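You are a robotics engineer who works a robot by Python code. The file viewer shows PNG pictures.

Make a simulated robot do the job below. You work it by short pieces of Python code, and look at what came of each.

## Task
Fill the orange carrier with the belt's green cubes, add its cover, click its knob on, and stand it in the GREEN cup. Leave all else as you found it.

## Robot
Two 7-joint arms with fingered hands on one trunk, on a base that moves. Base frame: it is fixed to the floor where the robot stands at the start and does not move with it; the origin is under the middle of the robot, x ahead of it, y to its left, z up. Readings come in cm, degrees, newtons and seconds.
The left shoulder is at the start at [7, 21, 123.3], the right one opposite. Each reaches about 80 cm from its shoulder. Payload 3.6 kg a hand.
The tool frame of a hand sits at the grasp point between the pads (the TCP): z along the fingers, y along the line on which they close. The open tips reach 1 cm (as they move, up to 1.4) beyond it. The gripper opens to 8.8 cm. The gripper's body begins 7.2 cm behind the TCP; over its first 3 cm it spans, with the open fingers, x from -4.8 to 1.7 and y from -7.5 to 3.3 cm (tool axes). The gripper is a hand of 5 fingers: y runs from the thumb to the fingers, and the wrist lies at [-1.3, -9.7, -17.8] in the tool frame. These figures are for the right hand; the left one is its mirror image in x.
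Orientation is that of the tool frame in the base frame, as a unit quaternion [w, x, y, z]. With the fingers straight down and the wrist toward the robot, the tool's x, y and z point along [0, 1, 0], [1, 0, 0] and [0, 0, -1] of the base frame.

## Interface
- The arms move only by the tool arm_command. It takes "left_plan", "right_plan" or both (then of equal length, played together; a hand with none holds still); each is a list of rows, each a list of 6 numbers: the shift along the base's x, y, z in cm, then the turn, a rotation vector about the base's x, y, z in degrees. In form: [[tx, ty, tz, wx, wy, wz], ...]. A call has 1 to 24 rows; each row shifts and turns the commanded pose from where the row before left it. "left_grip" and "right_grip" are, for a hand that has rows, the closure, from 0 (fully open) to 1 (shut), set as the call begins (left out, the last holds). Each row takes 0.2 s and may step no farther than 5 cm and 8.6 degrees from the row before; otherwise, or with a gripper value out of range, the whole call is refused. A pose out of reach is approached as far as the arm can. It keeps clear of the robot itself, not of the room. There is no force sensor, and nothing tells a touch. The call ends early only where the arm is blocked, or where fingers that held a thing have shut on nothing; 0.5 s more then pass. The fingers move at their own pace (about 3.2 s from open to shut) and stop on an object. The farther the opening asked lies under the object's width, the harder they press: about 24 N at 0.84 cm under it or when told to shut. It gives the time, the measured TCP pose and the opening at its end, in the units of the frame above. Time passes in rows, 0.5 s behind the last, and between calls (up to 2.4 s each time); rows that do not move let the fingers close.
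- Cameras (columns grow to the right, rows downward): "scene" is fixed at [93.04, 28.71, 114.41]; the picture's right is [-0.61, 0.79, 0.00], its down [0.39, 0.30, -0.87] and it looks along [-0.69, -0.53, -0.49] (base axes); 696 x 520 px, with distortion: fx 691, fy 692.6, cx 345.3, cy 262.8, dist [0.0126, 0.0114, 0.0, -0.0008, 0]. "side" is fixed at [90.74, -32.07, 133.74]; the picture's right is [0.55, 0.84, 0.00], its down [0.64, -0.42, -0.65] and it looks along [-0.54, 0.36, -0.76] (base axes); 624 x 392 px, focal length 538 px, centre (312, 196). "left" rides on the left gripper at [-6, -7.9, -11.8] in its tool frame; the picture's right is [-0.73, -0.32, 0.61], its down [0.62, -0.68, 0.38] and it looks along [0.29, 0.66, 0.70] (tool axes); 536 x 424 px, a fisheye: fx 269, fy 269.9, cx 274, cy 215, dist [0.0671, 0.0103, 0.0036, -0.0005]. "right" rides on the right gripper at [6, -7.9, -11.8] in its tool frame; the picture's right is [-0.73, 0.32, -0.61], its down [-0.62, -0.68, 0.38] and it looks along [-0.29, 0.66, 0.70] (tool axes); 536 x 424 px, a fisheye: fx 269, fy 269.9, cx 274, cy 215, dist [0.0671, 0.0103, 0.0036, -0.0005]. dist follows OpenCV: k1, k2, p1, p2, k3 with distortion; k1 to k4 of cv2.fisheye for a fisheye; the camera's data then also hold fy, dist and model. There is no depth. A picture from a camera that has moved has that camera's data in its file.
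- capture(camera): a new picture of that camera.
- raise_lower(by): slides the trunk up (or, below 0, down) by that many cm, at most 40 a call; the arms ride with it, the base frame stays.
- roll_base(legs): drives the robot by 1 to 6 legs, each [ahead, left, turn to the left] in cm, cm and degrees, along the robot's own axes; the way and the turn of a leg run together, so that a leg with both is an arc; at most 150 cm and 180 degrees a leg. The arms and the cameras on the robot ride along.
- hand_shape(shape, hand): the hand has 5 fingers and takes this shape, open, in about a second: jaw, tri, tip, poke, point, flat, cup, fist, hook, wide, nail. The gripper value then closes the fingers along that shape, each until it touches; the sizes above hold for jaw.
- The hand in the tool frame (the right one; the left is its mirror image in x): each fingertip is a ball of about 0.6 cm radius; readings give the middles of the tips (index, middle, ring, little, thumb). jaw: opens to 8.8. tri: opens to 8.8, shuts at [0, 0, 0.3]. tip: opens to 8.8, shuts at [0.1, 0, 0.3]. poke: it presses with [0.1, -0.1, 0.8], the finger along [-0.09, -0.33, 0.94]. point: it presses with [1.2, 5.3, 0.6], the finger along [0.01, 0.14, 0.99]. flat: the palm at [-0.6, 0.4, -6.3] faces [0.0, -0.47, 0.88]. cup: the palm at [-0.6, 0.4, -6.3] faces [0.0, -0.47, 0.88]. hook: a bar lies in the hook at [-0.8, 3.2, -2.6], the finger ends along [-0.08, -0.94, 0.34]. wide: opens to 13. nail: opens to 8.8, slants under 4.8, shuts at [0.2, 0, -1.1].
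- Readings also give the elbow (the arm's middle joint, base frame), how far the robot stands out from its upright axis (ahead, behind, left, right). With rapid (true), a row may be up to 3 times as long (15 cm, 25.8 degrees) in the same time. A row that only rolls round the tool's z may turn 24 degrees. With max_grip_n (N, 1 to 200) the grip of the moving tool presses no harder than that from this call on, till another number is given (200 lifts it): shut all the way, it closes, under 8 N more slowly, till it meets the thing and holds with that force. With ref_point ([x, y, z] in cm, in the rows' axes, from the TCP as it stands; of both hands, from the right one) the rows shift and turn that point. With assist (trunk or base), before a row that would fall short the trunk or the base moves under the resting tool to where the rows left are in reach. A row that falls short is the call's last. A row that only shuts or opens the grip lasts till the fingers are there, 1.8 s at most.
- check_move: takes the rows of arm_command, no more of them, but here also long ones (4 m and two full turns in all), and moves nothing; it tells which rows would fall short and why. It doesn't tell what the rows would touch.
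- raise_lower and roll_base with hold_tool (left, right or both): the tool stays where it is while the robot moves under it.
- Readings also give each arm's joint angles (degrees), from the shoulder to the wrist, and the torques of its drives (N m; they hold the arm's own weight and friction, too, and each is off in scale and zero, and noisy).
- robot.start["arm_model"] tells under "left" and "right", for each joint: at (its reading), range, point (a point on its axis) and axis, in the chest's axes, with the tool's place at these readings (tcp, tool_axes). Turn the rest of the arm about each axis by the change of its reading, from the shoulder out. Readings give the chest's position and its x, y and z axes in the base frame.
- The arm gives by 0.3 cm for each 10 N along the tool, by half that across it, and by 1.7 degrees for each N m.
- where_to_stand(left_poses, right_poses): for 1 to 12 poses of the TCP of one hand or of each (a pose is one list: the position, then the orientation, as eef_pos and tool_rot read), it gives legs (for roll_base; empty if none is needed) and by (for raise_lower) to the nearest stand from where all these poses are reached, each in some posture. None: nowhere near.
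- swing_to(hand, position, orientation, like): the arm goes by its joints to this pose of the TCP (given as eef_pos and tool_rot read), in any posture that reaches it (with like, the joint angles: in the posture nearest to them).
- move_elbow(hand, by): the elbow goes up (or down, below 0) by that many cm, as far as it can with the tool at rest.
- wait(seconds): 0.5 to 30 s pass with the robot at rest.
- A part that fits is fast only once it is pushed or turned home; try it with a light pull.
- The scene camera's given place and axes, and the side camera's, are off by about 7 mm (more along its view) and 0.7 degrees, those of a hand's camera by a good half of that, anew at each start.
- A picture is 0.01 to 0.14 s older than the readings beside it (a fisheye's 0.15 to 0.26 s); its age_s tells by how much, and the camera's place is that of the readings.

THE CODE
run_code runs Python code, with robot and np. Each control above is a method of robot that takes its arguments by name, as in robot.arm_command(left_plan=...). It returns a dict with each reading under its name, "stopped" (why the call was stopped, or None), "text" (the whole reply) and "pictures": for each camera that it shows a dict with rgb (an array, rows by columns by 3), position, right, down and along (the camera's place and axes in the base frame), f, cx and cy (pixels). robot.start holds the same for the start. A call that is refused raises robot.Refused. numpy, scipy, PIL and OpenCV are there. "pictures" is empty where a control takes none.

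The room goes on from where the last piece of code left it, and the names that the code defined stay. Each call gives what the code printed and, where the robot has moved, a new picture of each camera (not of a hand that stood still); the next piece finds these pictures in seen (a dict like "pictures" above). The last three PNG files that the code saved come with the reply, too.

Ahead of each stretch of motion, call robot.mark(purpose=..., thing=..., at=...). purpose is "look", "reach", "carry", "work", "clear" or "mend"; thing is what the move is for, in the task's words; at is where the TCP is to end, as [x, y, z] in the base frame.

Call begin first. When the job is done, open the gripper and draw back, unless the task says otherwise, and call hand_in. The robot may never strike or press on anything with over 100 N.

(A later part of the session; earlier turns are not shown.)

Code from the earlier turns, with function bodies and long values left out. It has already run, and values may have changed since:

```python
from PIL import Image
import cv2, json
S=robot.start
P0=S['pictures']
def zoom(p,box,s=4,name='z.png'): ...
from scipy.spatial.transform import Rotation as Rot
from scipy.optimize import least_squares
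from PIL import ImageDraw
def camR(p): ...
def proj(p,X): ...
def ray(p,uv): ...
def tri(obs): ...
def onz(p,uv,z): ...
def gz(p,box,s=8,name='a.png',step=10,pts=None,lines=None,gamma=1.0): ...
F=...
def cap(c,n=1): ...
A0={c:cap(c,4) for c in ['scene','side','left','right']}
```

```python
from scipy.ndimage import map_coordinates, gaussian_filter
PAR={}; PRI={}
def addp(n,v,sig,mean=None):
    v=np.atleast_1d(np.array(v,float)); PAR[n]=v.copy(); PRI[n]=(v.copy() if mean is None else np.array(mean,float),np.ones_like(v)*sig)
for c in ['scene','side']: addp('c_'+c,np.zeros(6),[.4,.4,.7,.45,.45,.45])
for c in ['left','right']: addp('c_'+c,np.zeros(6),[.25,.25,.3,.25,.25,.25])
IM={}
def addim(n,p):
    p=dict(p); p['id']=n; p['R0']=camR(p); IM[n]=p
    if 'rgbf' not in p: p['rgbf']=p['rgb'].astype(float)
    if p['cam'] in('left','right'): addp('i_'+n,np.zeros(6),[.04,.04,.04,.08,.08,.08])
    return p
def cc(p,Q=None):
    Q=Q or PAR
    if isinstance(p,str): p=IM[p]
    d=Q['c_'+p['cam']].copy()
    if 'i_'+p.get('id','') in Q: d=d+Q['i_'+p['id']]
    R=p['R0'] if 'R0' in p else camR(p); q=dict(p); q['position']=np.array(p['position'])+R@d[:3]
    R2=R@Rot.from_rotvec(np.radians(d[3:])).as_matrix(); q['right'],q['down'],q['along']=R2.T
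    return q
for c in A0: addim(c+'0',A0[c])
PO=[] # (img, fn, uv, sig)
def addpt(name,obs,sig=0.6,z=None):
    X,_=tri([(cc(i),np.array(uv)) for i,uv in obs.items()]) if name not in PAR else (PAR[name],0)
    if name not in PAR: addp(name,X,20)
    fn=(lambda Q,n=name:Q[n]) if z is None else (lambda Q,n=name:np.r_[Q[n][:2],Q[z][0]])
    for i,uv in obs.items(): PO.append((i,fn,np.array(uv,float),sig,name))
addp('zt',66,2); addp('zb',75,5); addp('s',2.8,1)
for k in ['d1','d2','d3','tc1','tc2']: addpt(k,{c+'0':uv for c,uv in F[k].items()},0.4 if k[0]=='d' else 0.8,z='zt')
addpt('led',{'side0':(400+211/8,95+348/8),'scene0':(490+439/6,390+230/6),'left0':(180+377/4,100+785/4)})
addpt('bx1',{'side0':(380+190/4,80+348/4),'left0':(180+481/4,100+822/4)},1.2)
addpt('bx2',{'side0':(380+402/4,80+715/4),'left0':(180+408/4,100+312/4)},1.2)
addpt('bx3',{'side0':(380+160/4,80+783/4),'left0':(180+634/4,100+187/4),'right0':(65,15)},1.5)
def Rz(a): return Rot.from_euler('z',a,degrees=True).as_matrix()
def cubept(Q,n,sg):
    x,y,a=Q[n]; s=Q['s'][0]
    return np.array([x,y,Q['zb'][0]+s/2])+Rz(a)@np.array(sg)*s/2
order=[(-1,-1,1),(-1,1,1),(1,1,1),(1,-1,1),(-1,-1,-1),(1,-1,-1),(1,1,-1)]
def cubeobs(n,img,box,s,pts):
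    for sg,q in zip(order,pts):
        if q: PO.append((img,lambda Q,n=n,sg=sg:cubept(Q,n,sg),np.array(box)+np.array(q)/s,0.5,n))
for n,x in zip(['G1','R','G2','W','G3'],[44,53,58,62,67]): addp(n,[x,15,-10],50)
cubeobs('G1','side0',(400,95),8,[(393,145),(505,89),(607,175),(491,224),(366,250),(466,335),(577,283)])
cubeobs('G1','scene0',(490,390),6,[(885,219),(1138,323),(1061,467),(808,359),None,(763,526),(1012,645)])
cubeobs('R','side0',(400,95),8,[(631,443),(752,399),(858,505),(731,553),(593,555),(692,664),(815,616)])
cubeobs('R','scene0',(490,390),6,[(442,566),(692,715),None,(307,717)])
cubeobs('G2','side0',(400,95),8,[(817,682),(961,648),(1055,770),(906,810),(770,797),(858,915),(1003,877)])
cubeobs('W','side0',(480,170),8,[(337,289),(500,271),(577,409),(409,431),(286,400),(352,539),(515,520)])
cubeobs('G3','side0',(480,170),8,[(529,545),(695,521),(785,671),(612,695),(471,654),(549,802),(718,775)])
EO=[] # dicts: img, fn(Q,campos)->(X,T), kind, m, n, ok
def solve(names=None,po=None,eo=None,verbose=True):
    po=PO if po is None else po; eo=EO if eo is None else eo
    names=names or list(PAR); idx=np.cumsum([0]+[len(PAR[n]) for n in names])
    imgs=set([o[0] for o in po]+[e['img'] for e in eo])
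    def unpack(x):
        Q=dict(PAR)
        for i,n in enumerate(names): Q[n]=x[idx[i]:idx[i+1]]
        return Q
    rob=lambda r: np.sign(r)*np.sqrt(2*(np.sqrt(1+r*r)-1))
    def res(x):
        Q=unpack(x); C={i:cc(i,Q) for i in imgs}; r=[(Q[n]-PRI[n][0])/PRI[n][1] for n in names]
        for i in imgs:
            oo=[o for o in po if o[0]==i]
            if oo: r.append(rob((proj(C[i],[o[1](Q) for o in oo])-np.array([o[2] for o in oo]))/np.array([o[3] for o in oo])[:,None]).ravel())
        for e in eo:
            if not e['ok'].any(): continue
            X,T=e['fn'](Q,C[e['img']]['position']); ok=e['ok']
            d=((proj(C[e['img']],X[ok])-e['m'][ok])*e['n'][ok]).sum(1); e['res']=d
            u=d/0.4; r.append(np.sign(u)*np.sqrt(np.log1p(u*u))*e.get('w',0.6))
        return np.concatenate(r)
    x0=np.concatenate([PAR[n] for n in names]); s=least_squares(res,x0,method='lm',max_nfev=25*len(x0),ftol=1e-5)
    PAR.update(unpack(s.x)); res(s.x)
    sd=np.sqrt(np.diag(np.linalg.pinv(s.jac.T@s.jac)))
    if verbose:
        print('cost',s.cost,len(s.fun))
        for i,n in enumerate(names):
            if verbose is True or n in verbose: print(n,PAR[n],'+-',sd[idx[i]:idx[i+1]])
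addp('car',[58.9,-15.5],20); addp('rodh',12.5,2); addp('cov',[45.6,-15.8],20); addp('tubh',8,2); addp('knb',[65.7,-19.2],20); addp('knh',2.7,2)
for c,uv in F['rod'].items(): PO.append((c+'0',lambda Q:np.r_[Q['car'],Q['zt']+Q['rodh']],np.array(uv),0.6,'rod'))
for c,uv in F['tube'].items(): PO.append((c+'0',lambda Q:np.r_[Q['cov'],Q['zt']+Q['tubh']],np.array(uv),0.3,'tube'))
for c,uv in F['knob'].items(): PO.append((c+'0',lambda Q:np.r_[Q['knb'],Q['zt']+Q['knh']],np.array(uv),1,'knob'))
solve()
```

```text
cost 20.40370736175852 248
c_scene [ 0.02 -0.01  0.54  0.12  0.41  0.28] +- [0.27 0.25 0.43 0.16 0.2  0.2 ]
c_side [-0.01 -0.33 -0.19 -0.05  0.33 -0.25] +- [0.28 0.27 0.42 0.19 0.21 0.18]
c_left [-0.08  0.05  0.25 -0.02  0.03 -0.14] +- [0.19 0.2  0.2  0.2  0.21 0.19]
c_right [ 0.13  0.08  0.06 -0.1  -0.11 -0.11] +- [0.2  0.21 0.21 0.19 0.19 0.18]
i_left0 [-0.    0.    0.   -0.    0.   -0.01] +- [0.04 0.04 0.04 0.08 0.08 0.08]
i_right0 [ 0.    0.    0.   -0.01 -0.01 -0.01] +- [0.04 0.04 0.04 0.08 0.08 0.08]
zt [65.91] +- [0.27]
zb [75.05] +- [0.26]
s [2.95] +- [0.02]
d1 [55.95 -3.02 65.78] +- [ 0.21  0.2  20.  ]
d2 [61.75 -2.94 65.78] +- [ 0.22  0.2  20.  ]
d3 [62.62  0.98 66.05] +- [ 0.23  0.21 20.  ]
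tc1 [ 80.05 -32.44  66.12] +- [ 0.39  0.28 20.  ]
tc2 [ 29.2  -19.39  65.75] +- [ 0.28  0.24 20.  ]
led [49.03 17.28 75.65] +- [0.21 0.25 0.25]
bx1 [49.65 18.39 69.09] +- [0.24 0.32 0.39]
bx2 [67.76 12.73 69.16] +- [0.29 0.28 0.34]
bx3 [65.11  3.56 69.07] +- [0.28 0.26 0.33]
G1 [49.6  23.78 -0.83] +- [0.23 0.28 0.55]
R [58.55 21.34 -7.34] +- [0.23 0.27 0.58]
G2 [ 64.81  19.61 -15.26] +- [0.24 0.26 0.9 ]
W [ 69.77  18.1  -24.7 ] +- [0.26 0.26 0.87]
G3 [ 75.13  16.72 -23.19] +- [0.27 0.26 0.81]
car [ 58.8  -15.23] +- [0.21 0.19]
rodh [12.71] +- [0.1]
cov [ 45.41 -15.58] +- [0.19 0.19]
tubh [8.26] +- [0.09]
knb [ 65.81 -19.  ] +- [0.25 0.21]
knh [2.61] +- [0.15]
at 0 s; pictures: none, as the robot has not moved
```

```python
def ortho(p,c,z,half=6,ppc=80,gamma=0.7):
    n=int(2*half*ppc); g=(np.arange(n)+.5)/ppc-half
    X,Y=np.meshgrid(c[0]+g,c[1]-g)
    uv=proj(p,np.c_[X.ravel(),Y.ravel(),np.full(X.size,z)])-.5
    a=cv2.remap(p['rgb'],uv[:,0].reshape(n,n).astype('f4'),uv[:,1].reshape(n,n).astype('f4'),cv2.INTER_CUBIC)
    return (255*(a/255.)**gamma).astype(np.uint8)
zt=PAR['zt'][0]
o=[ortho(cc(i),PAR['car'],zt+1.15,6,50) for i in ['scene0','side0','left0','right0']]
Image.fromarray(np.vstack([np.hstack(o[:2]),np.hstack(o[2:])])).save('a.png')
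ims=[gz(A0['left'],(435,35,470,72),16,None,gamma=0.5),gz(A0['right'],(146,86,181,123),16,None,gamma=0.5)]
Image.fromarray(np.hstack([np.array(i) for i in ims])).save('b.png')
```

```text
at 0 s; pictures: a.png, b.png
```

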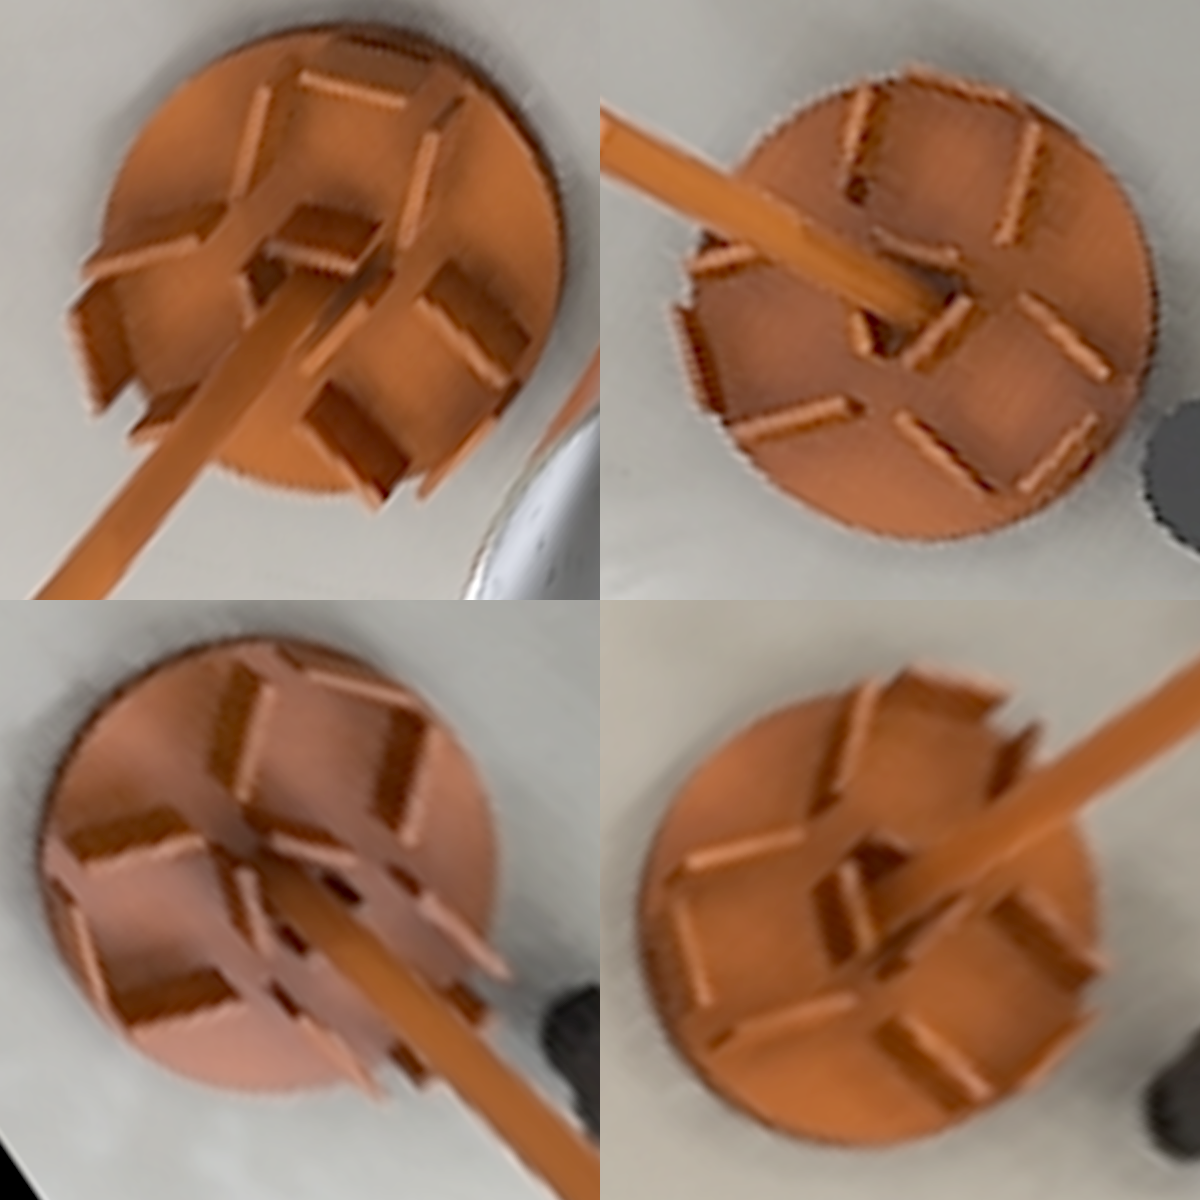

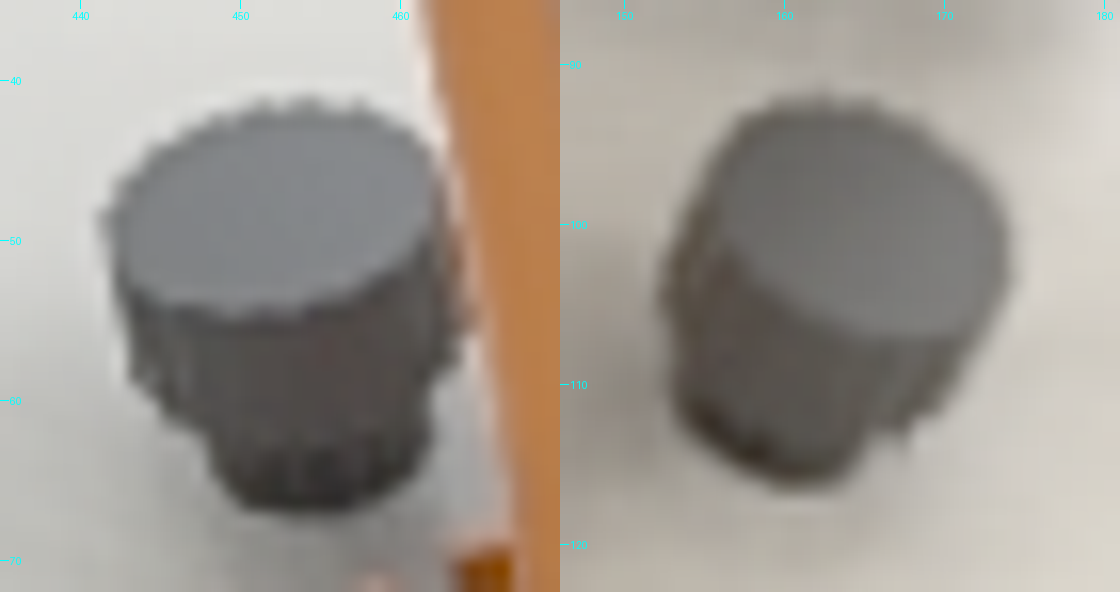

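```python
def chan(p,kind):
    key='ch_'+kind
    if key not in p:
        a=p['rgbf']; r,g,b=a[...,0],a[...,1],a[...,2]
        p[key]={'lum':a.mean(2),'b':b,'g':g,'r':r,'rg':(r+g)/2,'grn':g-(r+b)/2,'org':r-b,'yel':(r+g)/2-b}[kind]
    return p[key]
def search(e,rng=2.5):
    p=IM[e['img']]; C=cc(p); X,T=e['fn'](PAR,C['position'])
    uv=proj(C,X); t=proj(C,X+T*0.01)-uv; t/=np.linalg.norm(t,axis=1)[:,None]+1e-12; n=np.c_[t[:,1],-t[:,0]]
    ss=np.arange(-rng-2,rng+2.01,0.1)
    def prof(ch): return np.mean([map_coordinates(ch,[(uv[:,1:2]+n[:,1:2]*ss+t[:,1:2]*k-.5),(uv[:,0:1]+n[:,0:1]*ss+t[:,0:1]*k-.5)],order=1,mode='nearest') for k in(-1,-.5,0,.5,1)],0)
    from scipy.ndimage import gaussian_filter1d as g1
    if e['kind']=='ridge': sc=-g1(prof(chan(p,e['ch'])),9,axis=1,order=2,mode='nearest')*100
    elif e['ch']=='rgb': sc=np.sqrt(sum(g1(prof(chan(p,c)),5,axis=1,order=1,mode='nearest')**2 for c in 'rgb')/3)*10
    else: sc=np.abs(g1(prof(chan(p,e['ch'])),5,axis=1,order=1,mode='nearest'))*10
    sc=sc[:,20:-20]; ss=ss[20:-20]; j=sc.argmax(1); v=sc.max(1)
    H,W=p['rgb'].shape[:2]
    ok=(j>0)&(j<len(ss)-1)&(v>e.get('thr',4))&(uv[:,0]>2)&(uv[:,1]>2)&(uv[:,0]<W-2)&(uv[:,1]<H-2)
    m=uv+n*ss[j][:,None]
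    if e.get('mask') is not None: ok&=e['mask'](p,m,n)
    e.update(m=m,n=n,ok=ok); return e
def edge(img,fn,kind='step',ch='rgb',tag='',**kw):
    return search(dict(img=img,fn=fn,kind=kind,ch=ch,tag=tag,**kw),kw.get('rng',2.5))
def arc(c,r,cam,a0=0,a1=360,n=40,R=np.eye(3)):
    v=R.T@(cam-c); a=np.arctan2(v[1],v[0])+np.radians(a0+(a1-a0)*(np.arange(n)+.5)/n)
    return c+r*np.c_[np.cos(a),np.sin(a),0*a]@R.T, np.c_[-np.sin(a),np.cos(a),0*a]@R.T
def cyl(c,r,z0,z1,cam,n=12,R=np.eye(3),sides=(1,-1)):
    v=R.T@(cam-c); a=np.arctan2(v[1],v[0]); b=np.arccos(r/np.hypot(v[0],v[1])); z=np.linspace(z0,z1,n)
    X=np.vstack([np.c_[0*z+r*np.cos(a+s*b),0*z+r*np.sin(a+s*b),z] for s in sides])
    return c+X@R.T,np.tile(R[:,2],(len(X),1))
def cat(*L): return np.vstack([l[0] for l in L]),np.vstack([l[1] for l in L])
def seg(a,b,n=5,m=0.15):
    t=np.linspace(m,1-m,n)[:,None]; return a+(b-a)*t,np.tile((b-a)/np.linalg.norm(b-a),(n,1))
addp('phi',77,10); addp('pk',[2.6,1.72,1.15],1) # centre radius, half spacing of the walls, wall top
addp('rodr',0.5,.3); addp('tubr',0.85,.3); addp('cardisc',[4.65,.3],.3); addp('covdisc',[4.6,.3],.3); addp('holer',.55,.2)
def walls(Q,cam,car='car',phi='phi',ks=(0,1,2)):
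    L=[]; rc,h,zz=Q['pk']
    for k in ks:
        R=Rz(Q[phi][0]+120*k); c=np.r_[Q[car],Q['zt'][0]+zz]
        for a,b in [((rc+h,-1),(rc+h,1)),((rc-h,-.8),(rc-h,.8)),((rc-1,h),(rc+1,h)),((rc-1,-h),(rc+1,-h))]:
            L.append(seg(c+R@np.r_[a,0],c+R@np.r_[b,0],4))
    return cat(*L)
def base(Q,n,dz=0): return np.r_[Q[n][:2],Q['zt'][0]+dz]
def samp(p,ch,uv): return map_coordinates(chan(p,ch),[uv[:,1]-.5,uv[:,0]-.5],order=1,mode='nearest')
def oneside(ch,th):
    def f(p,m,n):
        a=samp(p,ch,m+2.5*n)/(samp(p,'lum',m+2.5*n)+8); b=samp(p,ch,m-2.5*n)/(samp(p,'lum',m-2.5*n)+8)
        return (a>th)!=(b>th)
    return f
def bothside(ch,th):
    def f(p,m,n):
        a=samp(p,ch,m+2.5*n)/(samp(p,'lum',m+2.5*n)+8); b=samp(p,ch,m-2.5*n)/(samp(p,'lum',m-2.5*n)+8)
        return (a>th)&(b>th)
    return f
def carrier_edges(i,car='car',phi='phi',ks=(0,1,2),rz=(5,12)):
    return [edge(i,lambda Q,c:cyl(base(Q,car),Q['rodr'][0],rz[0],rz[1],c),tag='rod',mask=oneside('org',.55)),
      edge(i,lambda Q,c:cat(arc(base(Q,car),Q['cardisc'][0],c,-80,80,20),arc(base(Q,car,Q['cardisc'][1]),Q['cardisc'][0],c,90,270,20)),tag='cardisc',mask=oneside('org',.5))]+(
      [edge(i,lambda Q,c:walls(Q,c,car,phi,ks),'ridge','rg',tag='walls',mask=bothside('org',.55),rng=2)] if ks else [])
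def cover_edges(i):
    return [edge(i,lambda Q,c:cyl(base(Q,'cov'),Q['tubr'][0],5,8,c,8),tag='tube',mask=oneside('yel',.55)),
      edge(i,lambda Q,c:cat(arc(base(Q,'cov'),Q['covdisc'][0],c,-80,80,20),arc(base(Q,'cov',Q['covdisc'][1]),Q['covdisc'][0],c,90,270,20)),tag='covdisc',mask=oneside('yel',.5)),
      edge(i,lambda Q,c:arc(base(Q,'cov',Q['tubh'][0]),Q['holer'][0],c,0,360,12),tag='hole',rng=1.5)]
EO=[]
for i in ['scene0','side0','left0','right0']: EO+=carrier_edges(i)+cover_edges(i)
def show(i,box,s,name,eo=None,gamma=0.8):
    eo=EO if eo is None else eo
    C=cc(i); im=gz(C,box,s,None,gamma=gamma); d=ImageDraw.Draw(im)
    for e in eo:
        if e['img']!=i: continue
        X,_=e['fn'](PAR,C['position'])
        for (u,v),ok,m in zip(proj(C,X),e['ok'],e['m']):
            x=(u-box[0])*s;y=(v-box[1])*s; d.ellipse([x-1.5,y-1.5,x+1.5,y+1.5],fill=(0,255,255) if ok else (255,0,255))
            if ok: d.line([(x,y),((m[0]-box[0])*s,(m[1]-box[1])*s)],fill=(255,255,255))
    if name: im.save(name)
    return im
import time
for it in range(2):
    t0=time.time(); solve(verbose=it==1); [search(e,1.5) for e in EO]; print(time.time()-t0)
show('scene0',(140,280,340,460),5,'a.png'); show('right0',(0,30,180,215),5,'b.png'); show('side0',(195,205,330,360),6,'c.png')
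```

```text
3.4297733306884766
cost 49.69764110092326 803
c_scene [-0.    0.1   0.68  0.19  0.45  0.29] +- [0.23 0.22 0.4  0.11 0.16 0.11]
c_side [-0.01 -0.35 -0.04 -0.06  0.3  -0.14] +- [0.23 0.25 0.39 0.15 0.14 0.13]
c_left [-0.1   0.08  0.33 -0.04  0.21 -0.24] +- [0.18 0.19 0.19 0.18 0.14 0.16]
c_right [ 0.22  0.08 -0.02 -0.18 -0.14 -0.21] +- [0.19 0.2  0.19 0.14 0.13 0.15]
i_left0 [-0.    0.    0.01 -0.    0.02 -0.02] +- [0.04 0.04 0.04 0.08 0.08 0.08]
i_right0 [ 0.01  0.   -0.   -0.02 -0.01 -0.02] +- [0.04 0.04 0.04 0.08 0.08 0.08]
zt [65.87] +- [0.26]
zb [74.97] +- [0.23]
s [2.94] +- [0.02]
d1 [55.89 -3.04 65.78] +- [ 0.19  0.18 20.  ]
d2 [61.68 -2.96 65.78] +- [ 0.2   0.18 20.  ]
d3 [62.55  0.94 66.05] +- [ 0.21  0.19 20.  ]
tc1 [ 80.07 -32.51  66.12] +- [ 0.34  0.26 20.  ]
tc2 [ 29.12 -19.38  65.75] +- [ 0.24  0.22 20.  ]
led [48.99 17.25 75.58] +- [0.19 0.24 0.23]
bx1 [49.6  18.35 69.01] +- [0.23 0.31 0.37]
bx2 [67.68 12.7  69.07] +- [0.27 0.27 0.33]
bx3 [65.04  3.53 69.02] +- [0.27 0.24 0.32]
G1 [49.57 23.74 -0.9 ] +- [0.21 0.27 0.53]
R [58.52 21.3  -7.4 ] +- [0.21 0.25 0.57]
G2 [ 64.76  19.56 -15.35] +- [0.23 0.25 0.89]
W [ 69.72  18.04 -24.8 ] +- [0.24 0.25 0.86]
G3 [ 75.07  16.66 -23.28] +- [0.26 0.24 0.81]
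car [ 58.78 -15.22] +- [0.19 0.17]
rodh [12.73] +- [0.09]
cov [ 45.36 -15.57] +- [0.18 0.17]
tubh [8.25] +- [0.06]
knb [ 65.74 -19.03] +- [0.24 0.2 ]
knh [2.66] +- [0.13]
phi [75.49] +- [0.28]
pk [2.71 1.72 1.28] +- [0.02 0.01 0.03]
rodr [0.48] +- [0.01]
tubr [0.88] +- [0.02]
cardisc [4.65 0.41] +- [0.03 0.05]
covdisc [4.42 0.37] +- [0.03 0.06]
holer [0.52] +- [0.02]
2.9303035736083984
at 0 s; pictures: a.png, b.png, c.png
```

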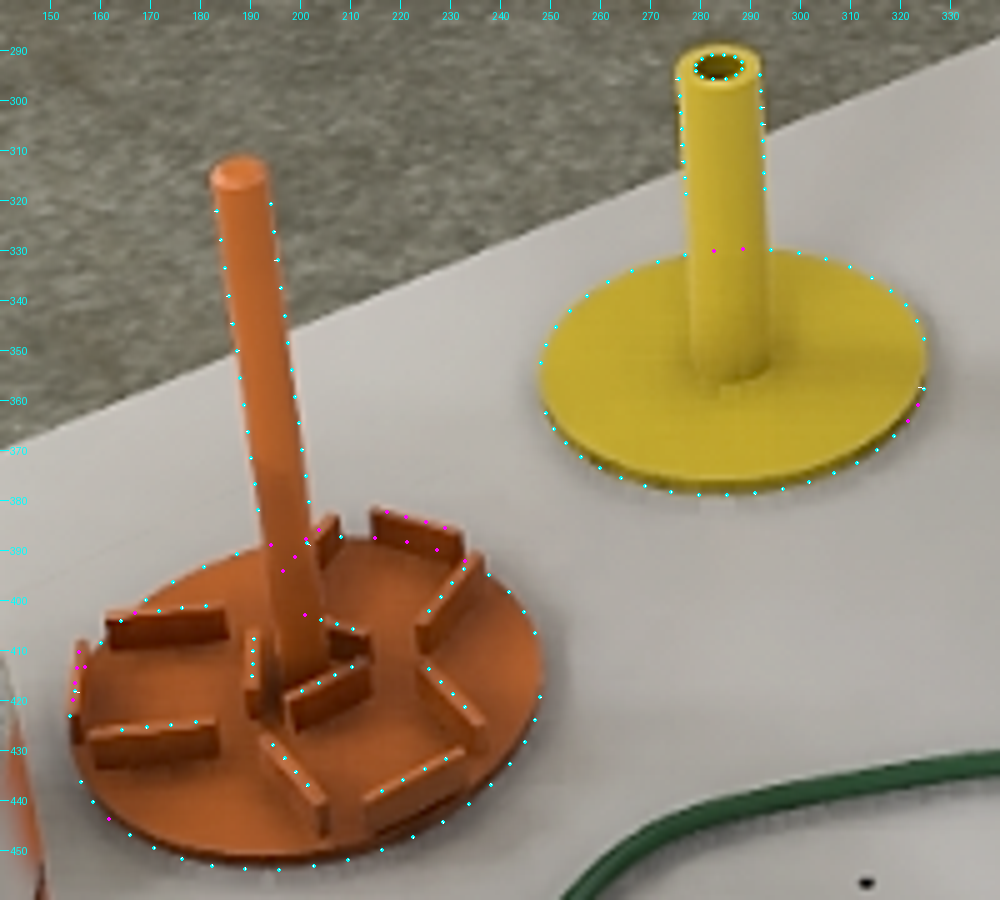

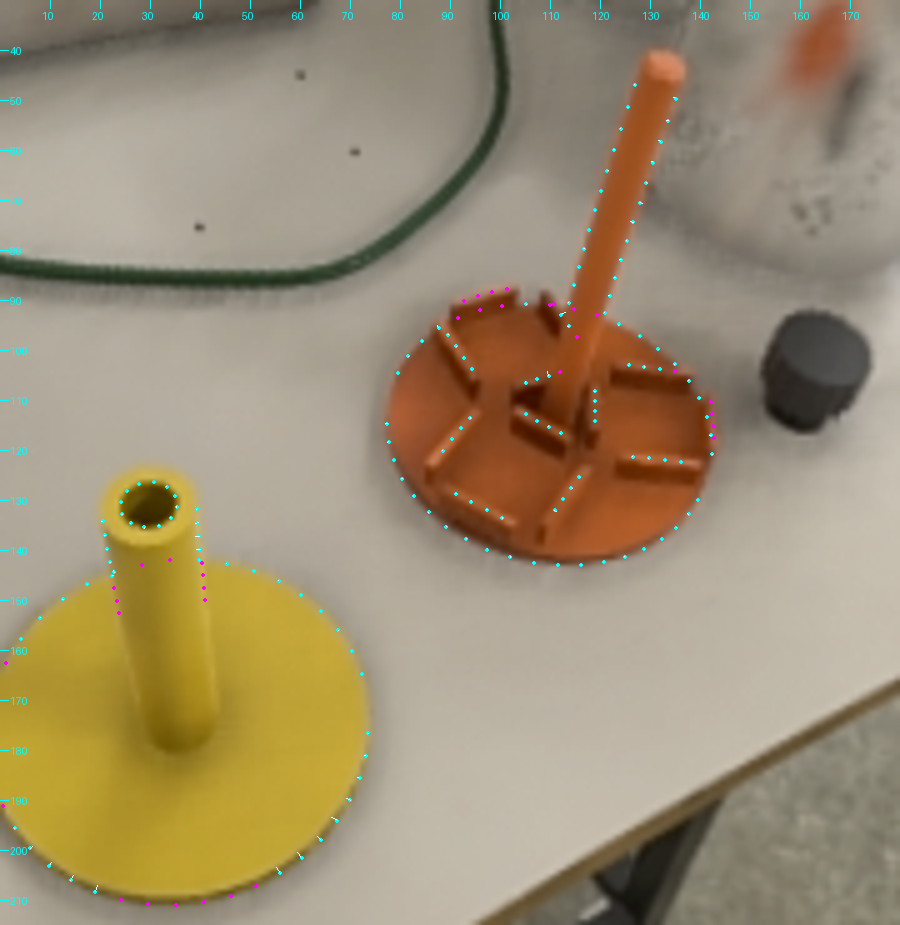

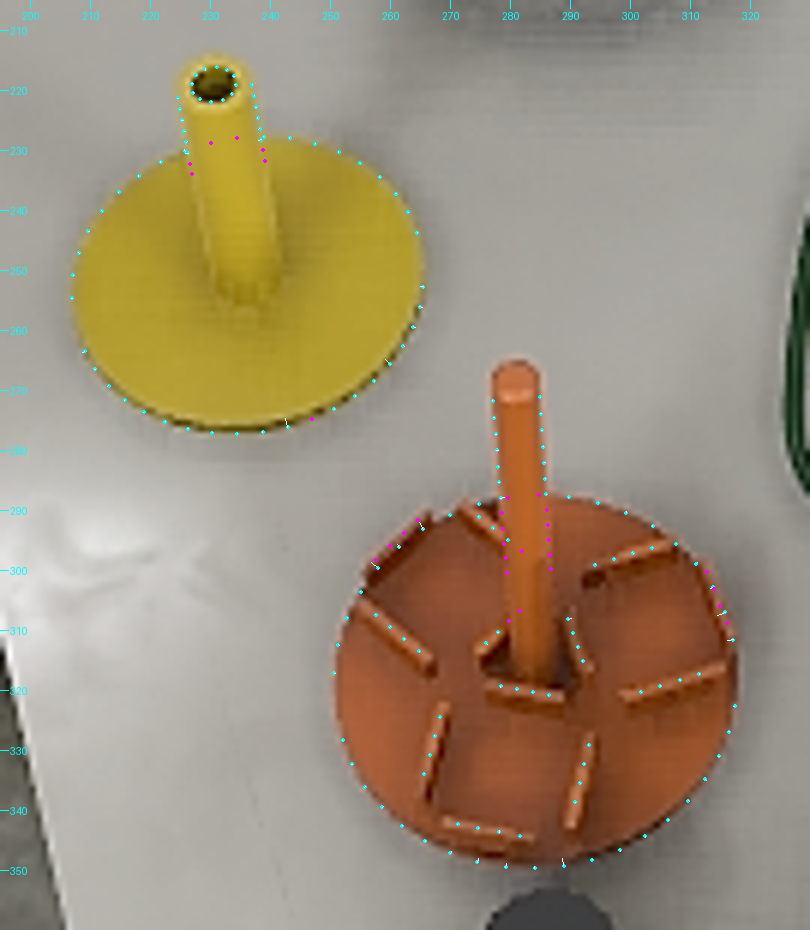

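```python
for uv in [(48,286),(122,234),(11,368),(0,335),(0,402)]: print(uv,onz(cc('right0'),uv,0),onz(cc('right0'),uv,20))
for uv in [(128,190),(140,230),(180,290),(160,160)]: print('base',uv,onz(cc('side0'),uv,0),onz(cc('side0'),uv,20),onz(cc('side0'),uv,30))
print('table',onz(cc('left0'),(252,403),zt),onz(cc('side0'),(602,322),zt),onz(cc('side0'),(624,350),zt))
addp('cupG',[78,3,77,5.2],10); addp('cupR',[73,-9,77,5.2],10); addp('cupW',[38,-2,77,5.2],10)
rims={'cupG':{'side0':[(320+x/5,280+y/5) for x,y in [(678,240),(740,110),(870,78),(1040,142),(1152,330),(1080,485),(950,503),(800,452)]],
              'left0':[(190+x/4,y/4) for x,y in [(248,320),(320,212),(430,157),(462,190),(400,275),(280,346)]],'scene0':[(130,508),(100,513.5),(165,513)]},
      'cupR':{'side0':[(320+x/5,280+y/5) for x,y in [(84,370),(150,215),(300,163),(470,220),(556,410),(500,550),(170,545)]],
              'left0':[(190+x/4,y/4) for x,y in [(540,120),(600,40),(805,20),(700,120),(580,153)]],'scene0':[(x/5,380+y/5) for x,y in [(40,215),(250,92),(480,48),(660,108),(708,220),(600,400),(220,543),(20,497)]]},
      'cupW':{'side0':[(254.5,135),(288,111.5),(322.5,134),(290,158.5)],'scene0':[(379,276),(430,253.5),(482,282),(435,305)]}}
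for n,o in rims.items():
    def r(x): return np.array([np.linalg.norm(onz(cc(i),uv,x[2])[:2]-x[:2])-x[3] for i in o for uv in o[i]])
    s=least_squares(r,PAR[n]); PAR[n]=s.x; print(n,s.x,np.abs(s.fun).max())
print('stick top',tri([(cc('side0'),np.array([458.5,146])),(cc('left0'),np.array([233,243.])),(cc('scene0'),np.array([545,444.]))]))
print('leds',tri([(cc('side0'),np.array([468.5,157.5])),(cc('scene0'),np.array([532.5,471.]))]),tri([(cc('side0'),np.array([459.5,145])),(cc('scene0'),np.array([557,453.]))]))
print('near rail',tri([(cc('side0'),np.array([424,119.5])),(cc('scene0'),np.array([624.5,421.5]))]),tri([(cc('side0'),np.array([380+712/4,80+922/4])),(cc('left0'),np.array([243,114.]))]))
print('far rail',tri([(cc('side0'),np.array([380+968/4,80+868/4])),(cc('left0'),np.array([206.3,131.]))]),onz(cc('side0'),(468,105),75.7))
gz(A0['right'],(0,170,200,424),4,'a.png',gamma=.6); gz(A0['scene'],(470,60,670,360),3.5,'b.png',gamma=.6); gz(A0['scene'],(80,0,270,180),5,'c.png',gamma=.6)
```

```text
(48, 286) [ 40.68 -13.23   0.  ] [ 39.58 -16.88  20.  ]
(122, 234) [ 70.5  -21.43   0.  ] [ 63.3 -23.4  20. ]
(11, 368) [ 14.32 -18.78   0.  ] [ 18.61 -21.3   20.  ]
(0, 335) [ 20.08 -10.65   0.  ] [ 23.19 -14.83  20.  ]
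(0, 402) [  4.32 -21.41   0.  ] [ 10.66 -23.39  20.  ]
base (128, 190) [-39.76 -17.93   0.  ] [-20.32 -20.02  20.  ] [-10.59 -21.07  30.  ]
base (140, 230) [-22.03 -20.8    0.  ] [ -5.23 -22.47  20.  ] [  3.17 -23.3   30.  ]
base (180, 290) [  4.33 -19.29   0.  ] [ 17.2  -21.18  20.  ] [ 23.63 -22.12  30.  ]
base (160, 160) [-46.91  -3.66   0.  ] [-26.4   -7.88  20.  ] [-16.14  -9.99  30.  ]
table [42.36 32.26 65.91] [83.43 21.42 65.91] [87.69 20.43 65.91]
cupG [79.58  1.34 77.62  5.19] 0.30315866596866936
cupR [ 73.96 -11.28  77.55   5.17] 0.19071839143545066
cupW [38.32 -1.53 77.77  5.21] 0.06823588492711696
stick top (array([54.82, 17.72, 78.61]), [array([ 0. , -0.5]), array([ 0.4, -0.3]), array([-0. ,  0.7])])
leds (array([57.01, 17.83, 77.91]), [array([-0. , -0.1]), array([-0.1,  0.1])]) (array([54.37, 18.53, 77.93]), [array([-0. , -0.1]), array([-0.1,  0.1])])
near rail (array([44.6 , 20.71, 74.85]), [array([-0.1, -0.9]), array([-1.1,  1.4])]) (array([80.38, 11.37, 74.68]), [array([ 0.3, -0.2]), array([ 0.3, -0. ])])
far rail (array([83.65, 18.61, 75.94]), [array([ 0.8, -0.6]), array([ 0.7, -0.1])]) [46.68 28.38 75.7 ]
at 0 s; pictures: a.png, b.png, c.png
```

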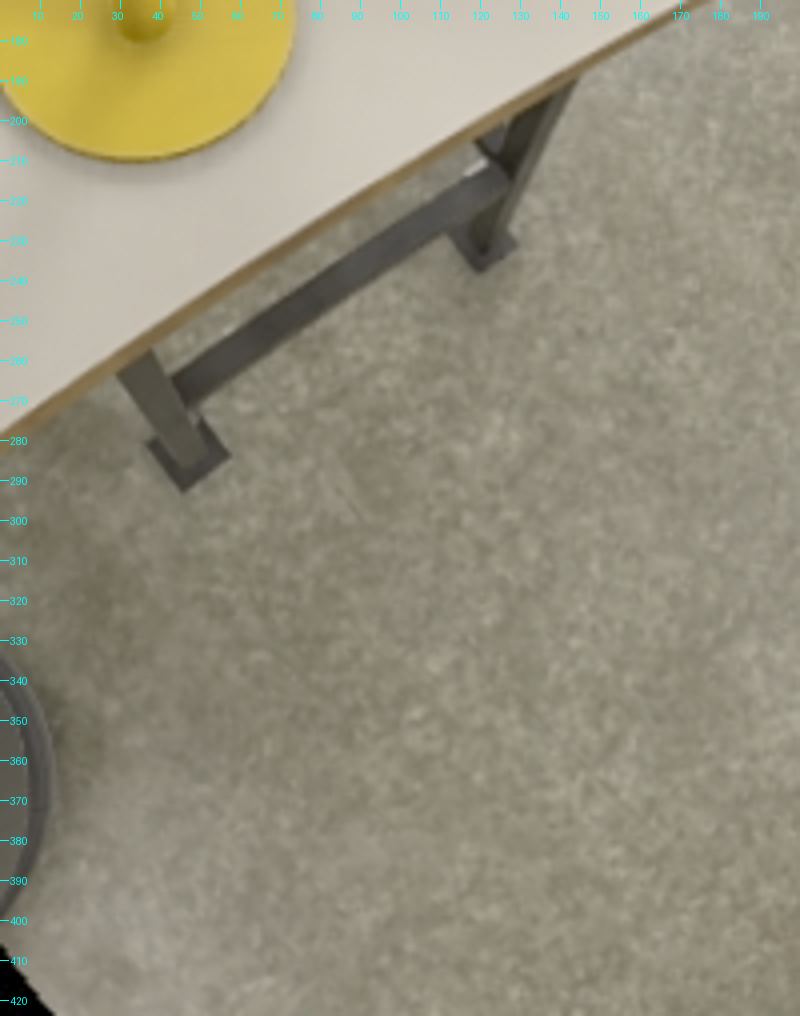

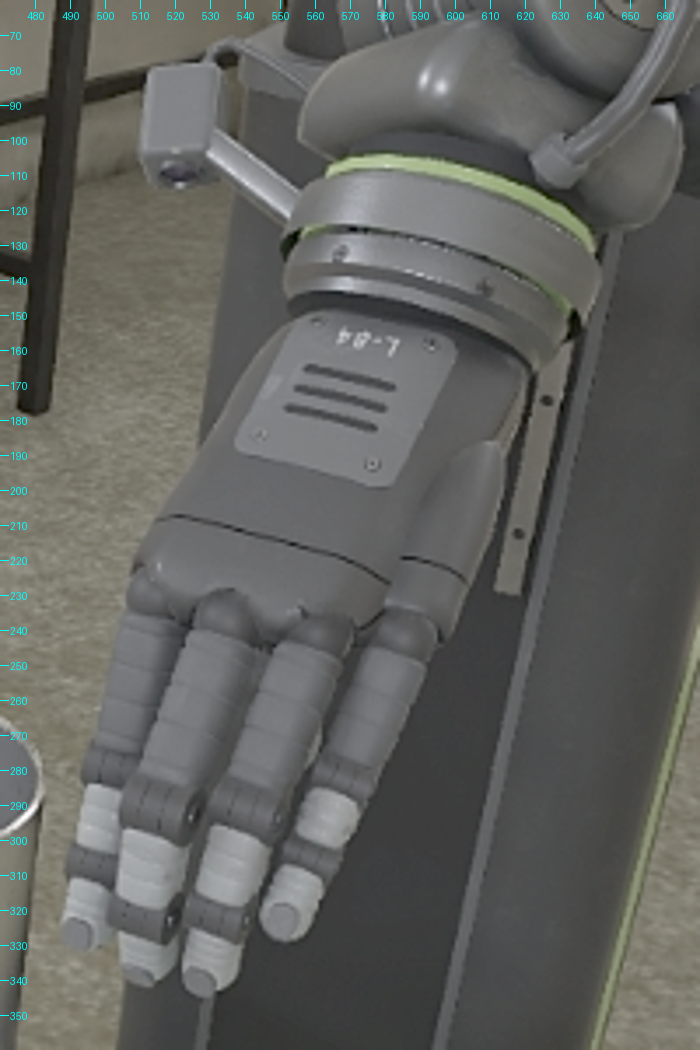

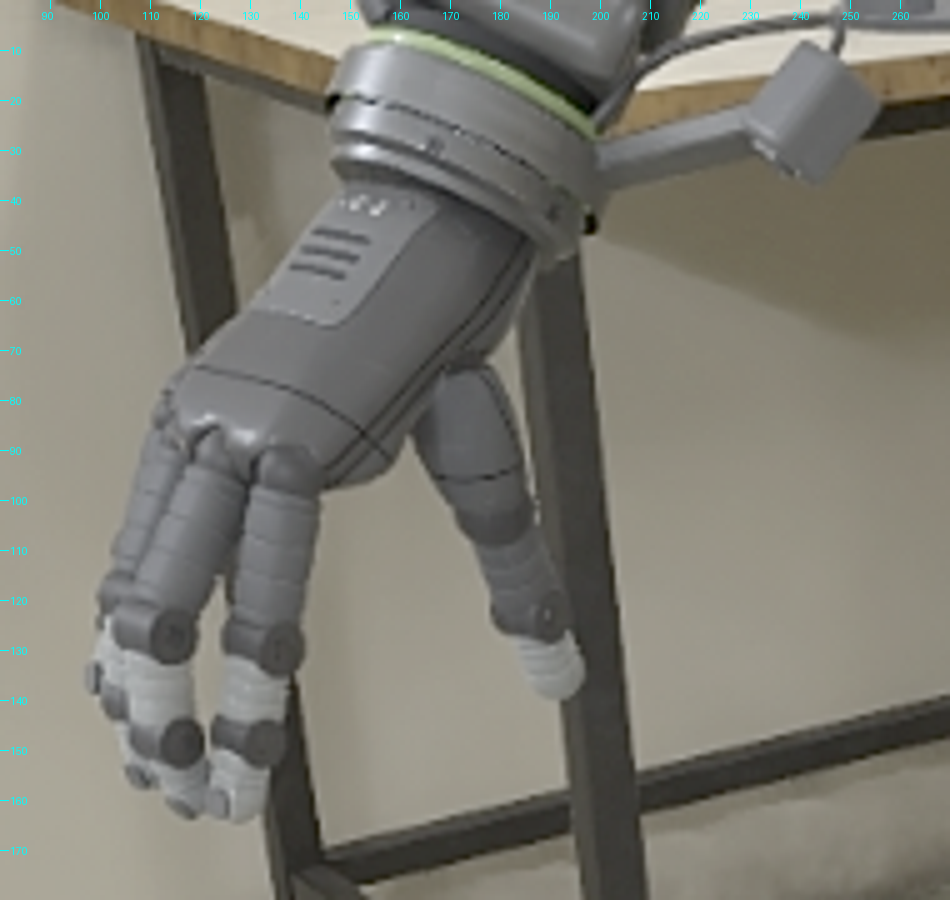

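```python
from scipy.spatial.transform import Slerp
RD=np.array([[0,1,0],[1,0,0],[0,0,-1.]]).T
def toolR(psi,tilt=0,hand='right'):
    # tilt leans the wrist to the little finger's side
    s=1 if hand=='right' else -1
    return Rz(psi)@RD@Rot.from_euler('y',s*tilt,degrees=True).as_matrix()
def q2R(q): return Rot.from_quat([q[1],q[2],q[3],q[0]]).as_matrix()
def R2q(R): x,y,z,w=Rot.from_matrix(R).as_quat(); return [w,x,y,z]
print(toolR(0,10,'right')@[0,0,-10],toolR(0,10,'left')@[0,0,-10])
LAST={k:v for k,v in S.items() if k!='pictures'}
def pose(h,r=None):
    r=r or LAST; return np.array(r[h+'_eef_pos'],float),q2R(r[h+'_tool_rot'])
def path(p0,R0,wps,n=None,v=3.2,w=7.0,rad=3.0):
    # wps: list of (pos,R or None); rounded corners, eased ends
    P=[np.array(p0,float)]+[np.array(a,float) for a,_ in wps]; Rs=[R0]
    for _,R in wps: Rs.append(Rs[-1] if R is None else R)
    RR=Rot.from_matrix(np.array(Rs))
    c=[max(np.linalg.norm(P[i+1]-P[i])/v,np.degrees((RR[i+1]*RR[i].inv()).magnitude())/w,1e-3) for i in range(len(wps))]
    t=np.r_[0,np.cumsum(c)]; N=600; u=np.linspace(0,t[-1],N); P=np.array(P)
    lin=lambda uu:np.c_[[np.interp(uu,t,P[:,k]) for k in range(3)]].T
    X=lin(u)
    for i in range(1,len(P)-1):
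        h=min(rad/v,c[i-1]/2,c[i]/2); m=np.abs(u-t[i])<h; s=((u[m]-t[i]+h)/(2*h))[:,None]; a,b=lin([t[i]-h,t[i]+h])
        X[m]=(1-s)**2*a+2*s*(1-s)*P[i]+s*s*b
    n=n or int(np.ceil(t[-1]+1.4))
    sp=np.ones(n)
    if n>=3: sp[0]=.5; sp[-1]=.35
    if n>=5: sp[-2]=.75
    uu=np.clip(np.r_[0,np.cumsum(sp)]/sp.sum()*t[-1],0,t[-1])
    XX=np.c_[[np.interp(uu,u,X[:,k]) for k in range(3)]].T; Q=Slerp(t,RR)(uu)
    return [[float(a) for a in np.r_[XX[i+1]-XX[i],np.degrees((Q[i+1]*Q[i].inv()).as_rotvec())]] for i in range(n)]
def upd(r,hs=('left','right')):
    LAST.update({k:v for k,v in r.items() if k!='pictures'})
    print('t',r.get('t'),'stopped',r.get('stopped'))
    for h in hs:
        p,R=pose(h); print(h,p,'yaw',round(np.degrees(np.arctan2(R[1,1],R[0,1])),1),'z',np.round(R[:,2],3).tolist(),'open',LAST[h+'_opening'],'q',LAST[h+'_joint angles'],'elbow',LAST[h+'_elbow'])
    return r
def go(h,wps,grip=None,n=None,v=3.2,w=7.0,rad=3.0,**kw):
    rows=path(*pose(h),wps,n,v,w,rad); a={h+'_plan':rows}
    if grip is not None: a[h+'_grip']=grip
    return upd(robot.arm_command(**a,**kw),(h,))
def chk(h,wps):
    p,R=pose(h); rows=[]
    for a,B in wps:
        B=R if B is None else B; a=np.array(a,float); rows.append([float(x) for x in np.r_[a-p,np.degrees(Rot.from_matrix(B@R.T).as_rotvec())]]); p,R=a,B
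    print(robot.check_move(**{h+'_plan':rows})['text'])
def pocket(k,car='car',phi='phi'):
    a=PAR[phi][0]+120*k; return PAR[car]+PAR['pk'][0]*np.array([np.cos(np.radians(a)),np.sin(np.radians(a))]),a
print([pocket(k) for k in range(3)])
RL=toolR(-0.9,6,'left'); RL2=toolR(-14.5,6,'left')
chk('left',[([49.6,23.7,82.5],RL),([49.6,23.7,77.4],RL),([49.6,23.7,85],RL),([60,-10,85],RL2),([59.5,-12.6,68.8],RL2)])
RP=[([64.8,19.6,77.4],toolR(74.65,6)),([75.1,16.7,77.4],toolR(66.7,6)),([60.7,-17.1,68.8],toolR(45.5,6)),([56.2,-15.9,68.8],toolR(-74.5,6)),([45.4,-15.6,73.3],toolR(30)),([58.8,-15.2,87],toolR(30)),([65.7,-19,68],toolR(70)),([58.8,-15.2,81],toolR(70)),([79.6,1.3,80],toolR(30)),([79.6,1.3,94],toolR(30))]
print(robot.where_to_stand(right_poses=[list(p)+[float(x) for x in R2q(R)] for p,R in RP])['text'])
AM=S['arm_model']
def fk(h,q):
    m=AM[h]; R=np.eye(3); t=np.zeros(3); pts=[]; ax=[]
    for i in range(7):
        a=np.array(m['axis'][i]); a/=np.linalg.norm(a); p=np.array(m['point'][i]); pts.append(R@p+t); ax.append(R@a)
        Ri=Rot.from_rotvec(a*np.radians(q[i]-m['at'][i])).as_matrix(); t=t+R@(p-Ri@p); R=R@Ri
    return R@np.array(m['tcp'])+t,R@np.array(m['tool_axes']).T,np.array(pts),np.array(ax)
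def ik(h,p,R,stand,q0=None):
    C=Rz(stand[2]); pc=C.T@(np.array(p)-[stand[0],stand[1],stand[3]]); Rc=C.T@R; rg=np.array(AM[h]['range']); mid=rg.mean(1); hw=(rg[:,1]-rg[:,0])/2
    def r(q):
        a,B,_,_=fk(h,q); return np.r_[a-pc,np.degrees(Rot.from_matrix(B@Rc.T).as_rotvec())*.3,0.1*((q-mid)/hw)**3]
    s=least_squares(r,np.clip(q0 if q0 is not None else AM[h]['at'],rg[:,0]+.5,rg[:,1]-.5),bounds=(rg[:,0],rg[:,1]))
    return s.x,np.linalg.norm(s.fun[:6]),C@fk(h,s.x)[2][3]+[stand[0],stand[1],stand[3]]
for st in [(9.5,8,20,110)]:
    for p,R in RP:
        q,e,el=ik('right',p,R,st); print(p,np.round(q),round(e,2),el)
```

```text
[ 0.   -1.74  9.85] [0.   1.74 9.85]
[(array([ 59.45, -12.6 ]), np.float64(75.48913860951009)), (array([ 56.17, -15.94]), np.float64(195.4891386095101)), (array([ 60.71, -17.12]), np.float64(315.48913860951006))]
left hand would fall short: row 5 (row 5: the arm would meet the robot's body; short by 6.4 cm and 0.0 degrees; the last pose is in reach with the trunk moved by -20.0 cm; with assist the robot looks for a place from which the rows are in reach)
left fingertips at the last pose, as now bent (base frame): [[64.0, -14.2, 68.7], [64.4, -12.9, 68.4], [64.8, -11.5, 68.6], [65.0, -10.1, 70.0], [54.5, -11.2, 68.7]]
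legs: [[15.0, 15.0, 0.0], [0.0, 0.0, 15.0]]
by: -20.0
[64.8, 19.6, 77.4] [ 66.  36. -80.  83.  84. -47. -12.] 0.0 [ 51.27 -15.86  99.6 ]
[75.1, 16.7, 77.4] [ 67.  29. -74.  56.  94. -51. -29.] 0.0 [ 51.97 -11.92  99.8 ]
[60.7, -17.1, 68.8] [-11.  79. -24.  97. 103. -25. -34.] 0.0 [ 34.46 -37.   102.78]
[56.2, -15.9, 68.8] [  89.   60. -140.  116.   46.  -81.  172.] 0.14 [ 47.79 -27.5  107.6 ]
[45.4, -15.6, 73.3] [ 14. 104. -79. 138. -24. -31. 104.] 0.0 [ 32.84 -38.16 114.68]
[58.8, -15.2, 87] [ 37. 107. -58. 129.  70. -32.  29.] 0.0 [ 30.56 -38.52 116.4 ]
[65.7, -19, 68] [ 10.  67. -29.  75. 109. -51. -73.] 0.0 [ 37.14 -33.56  97.29]
[58.8, -15.2, 81] [ 45.  96. -70. 111. 118. -38. -55.] 0.0 [ 33.83 -38.16 111.2 ]
[79.6, 1.3, 80] [ 68.  51. -77.  77.  65. -47.  21.] 0.0 [ 49.56 -23.03 102.46]
[79.6, 1.3, 94] [ 94.  54. -92.  82.  79. -56.  21.] 0.0 [ 50.02 -24.13 111.25]
at 0 s; pictures: scene, side
```

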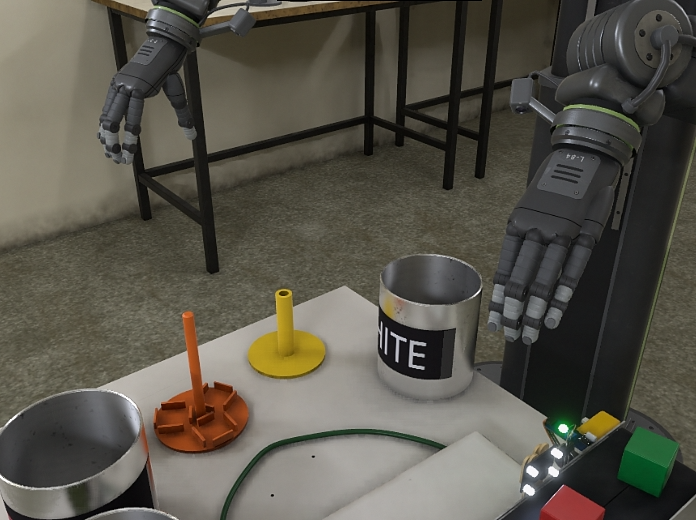

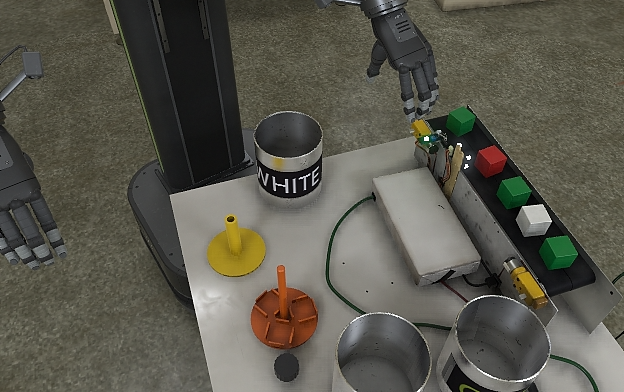

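```python
for hd,b in [(20,(9.5,8)),(10,(11.5,10))]:
  for hgt in [110,120,127,133]:
    for tl in [6,20,30]:
        q,e,el=ik('right',[56.2,-15.9,68.8],toolR(-74.5,tl),(*b,hd,hgt)); 
        q2,e2,el2=ik('right',[54.2,-12.9,82],toolR(-74.5,tl),(*b,hd,hgt)); print(hd,hgt,tl,np.round(q),round(e,2),el,'|',np.round(q2),round(e2,2))
for hgt in [110,106,103]:
    q,e,el=ik('left',[59.5,-12.6,68.6],RL2,(0,0,0,hgt)); print(hgt,np.round(q),round(e,2),el)
```

```text
20 110 6 [  89.   60. -140.  116.   46.  -81.  172.] 0.14 [ 47.79 -27.5  107.6 ] | [-51. 127.  18. 135.  67. -81. 172.] 0.78
20 110 20 [-12. -12.  22. 121. -35. -75.  75.] 0.0 [17.94 -5.71 79.87] | [-43. 113.  11. 141.  49. -81. 172.] 3.04
20 110 30 [-20.  -5.  17. 123. -31. -69.  91.] 0.0 [ 14.93 -10.62  80.34] | [-66.  87.  30. 144.  19. -81. 167.] 4.7
20 120 6 [ -5. -11.  25.  98. -42. -72.  76.] 0.0 [21.63 -4.85 89.59] | [  99.   57. -145.  123.   53.  -81.  172.] 1.47
20 120 20 [-15.  -2.  15. 102. -35. -65.  95.] 0.0 [ 17.79 -10.7   89.71] | [  81.   74. -128.  129.   30.  -81.  172.] 3.28
20 120 30 [-21.   2.  11. 102. -36. -57. 110.] 0.0 [ 15.87 -13.62  90.39] | [-22. -10.  13. 131. -36. -73.  88.] 0.0
20 127 6 [ -4.  -4.  19.  81. -41. -65.  91.] 0.0 [23.08 -8.02 96.26] | [  76.   56. -130.  112.   44.  -81.  172.] 1.21
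20 127 20 [-13.   2.  11.  85. -38. -57. 109.] 0.0 [ 19.95 -12.32  96.53] | [-18. -10.  14. 117. -39. -73.  87.] 0.0
20 127 30 [-17.   3.   9.  84. -43. -48. 123.] 0.0 [ 18.28 -13.48  96.89] | [-24.  -4.   9. 118. -38. -66. 102.] 0.0
20 133 6 [ -0.   2.  13.  62. -41. -58. 105.] 0.0 [ 26.25  -9.78 102.41] | [ -8. -13.  20. 101. -45. -74.  80.] 0.0
20 133 20 [ -7.   4.   8.  65. -44. -48. 122.] 0.0 [ 23.24 -12.   102.35] | [-18.  -5.  11. 105. -39. -67.  99.] 0.0
20 133 30 [ -9.   2.  11.  64. -56. -38. 136.] 0.0 [ 21.68 -11.68 102.35] | [-23.  -0.   7. 105. -41. -59. 113.] 0.0
10 110 6 [  89.   49. -139.  114.   47.  -81.  170.] 0.0 [ 46.71 -27.36 107.4 ] | [ 119.   48. -147.  130.   68.  -81.  167.] 2.03
10 110 20 [-11. -11.  14. 119. -35. -75.  73.] 0.0 [18.03 -5.06 79.78] | [ 117.   60. -147.  137.   50.  -81.  172.] 3.18
10 110 30 [-18.  -3.   9. 121. -31. -68.  88.] 0.0 [14.94 -9.46 80.01] | [-10. -23.  11. 143. -40. -81.  60.] 0.26
10 120 6 [ -4. -10.  15.  96. -42. -72.  76.] 0.0 [21.64 -4.76 89.58] | [  97.   46. -143.  121.   54.  -81.  172.] 1.1
10 120 20 [-13.  -1.   7. 100. -35. -64.  94.] 0.0 [17.71 -9.92 89.51] | [-13. -16.   9. 127. -41. -79.  71.] 0.0
10 120 30 [-18.   4.   3. 101. -36. -56. 107.] 0.0 [ 15.65 -12.68  90.03] | [-20.  -8.   5. 129. -36. -72.  85.] 0.0
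10 127 6 [ -3.  -3.  10.  79. -41. -65.  91.] 0.0 [23.09 -7.94 96.29] | [  79.   45. -133.  110.   45.  -81.  172.] 0.85
10 127 20 [-10.   3.   2.  83. -38. -56. 108.] 0.0 [ 19.81 -11.75  96.39] | [-16.  -9.   6. 115. -39. -72.  85.] 0.0
10 127 30 [-14.   5.   1.  83. -44. -47. 121.] 0.0 [ 18.05 -12.79  96.65] | [-22.  -2.   2. 116. -38. -64.  99.] 0.0
10 133 6 [  3.   2.   3.  59. -41. -58. 105.] 0.0 [ 26.38  -9.89 102.58] | [ -8. -12.  11.  99. -45. -74.  79.] 0.0
10 133 20 [ -4.   5.  -1.  63. -45. -47. 121.] 0.0 [ 23.2  -11.72 102.35] | [-16.  -4.   3. 103. -40. -66.  97.] 0.0
10 133 30 [ -7.   3.   2.  62. -56. -37. 135.] 0.0 [ 21.59 -11.31 102.29] | [-21.   1.  -1. 103. -41. -58. 111.] 0.0
110 [ 59.  -8. -83.  44.  33. -46.  55.] 0.0 [32.56 13.98 94.71]
106 [ 64.  -4. -87.  53.  38. -51.  59.] 0.0 [34.16 15.88 92.87]
103 [ 69.  -3. -90.  58.  42. -53.  62.] 0.0 [35.28 16.87 92.09]
at 0 s; pictures: none, as the robot has not moved
```

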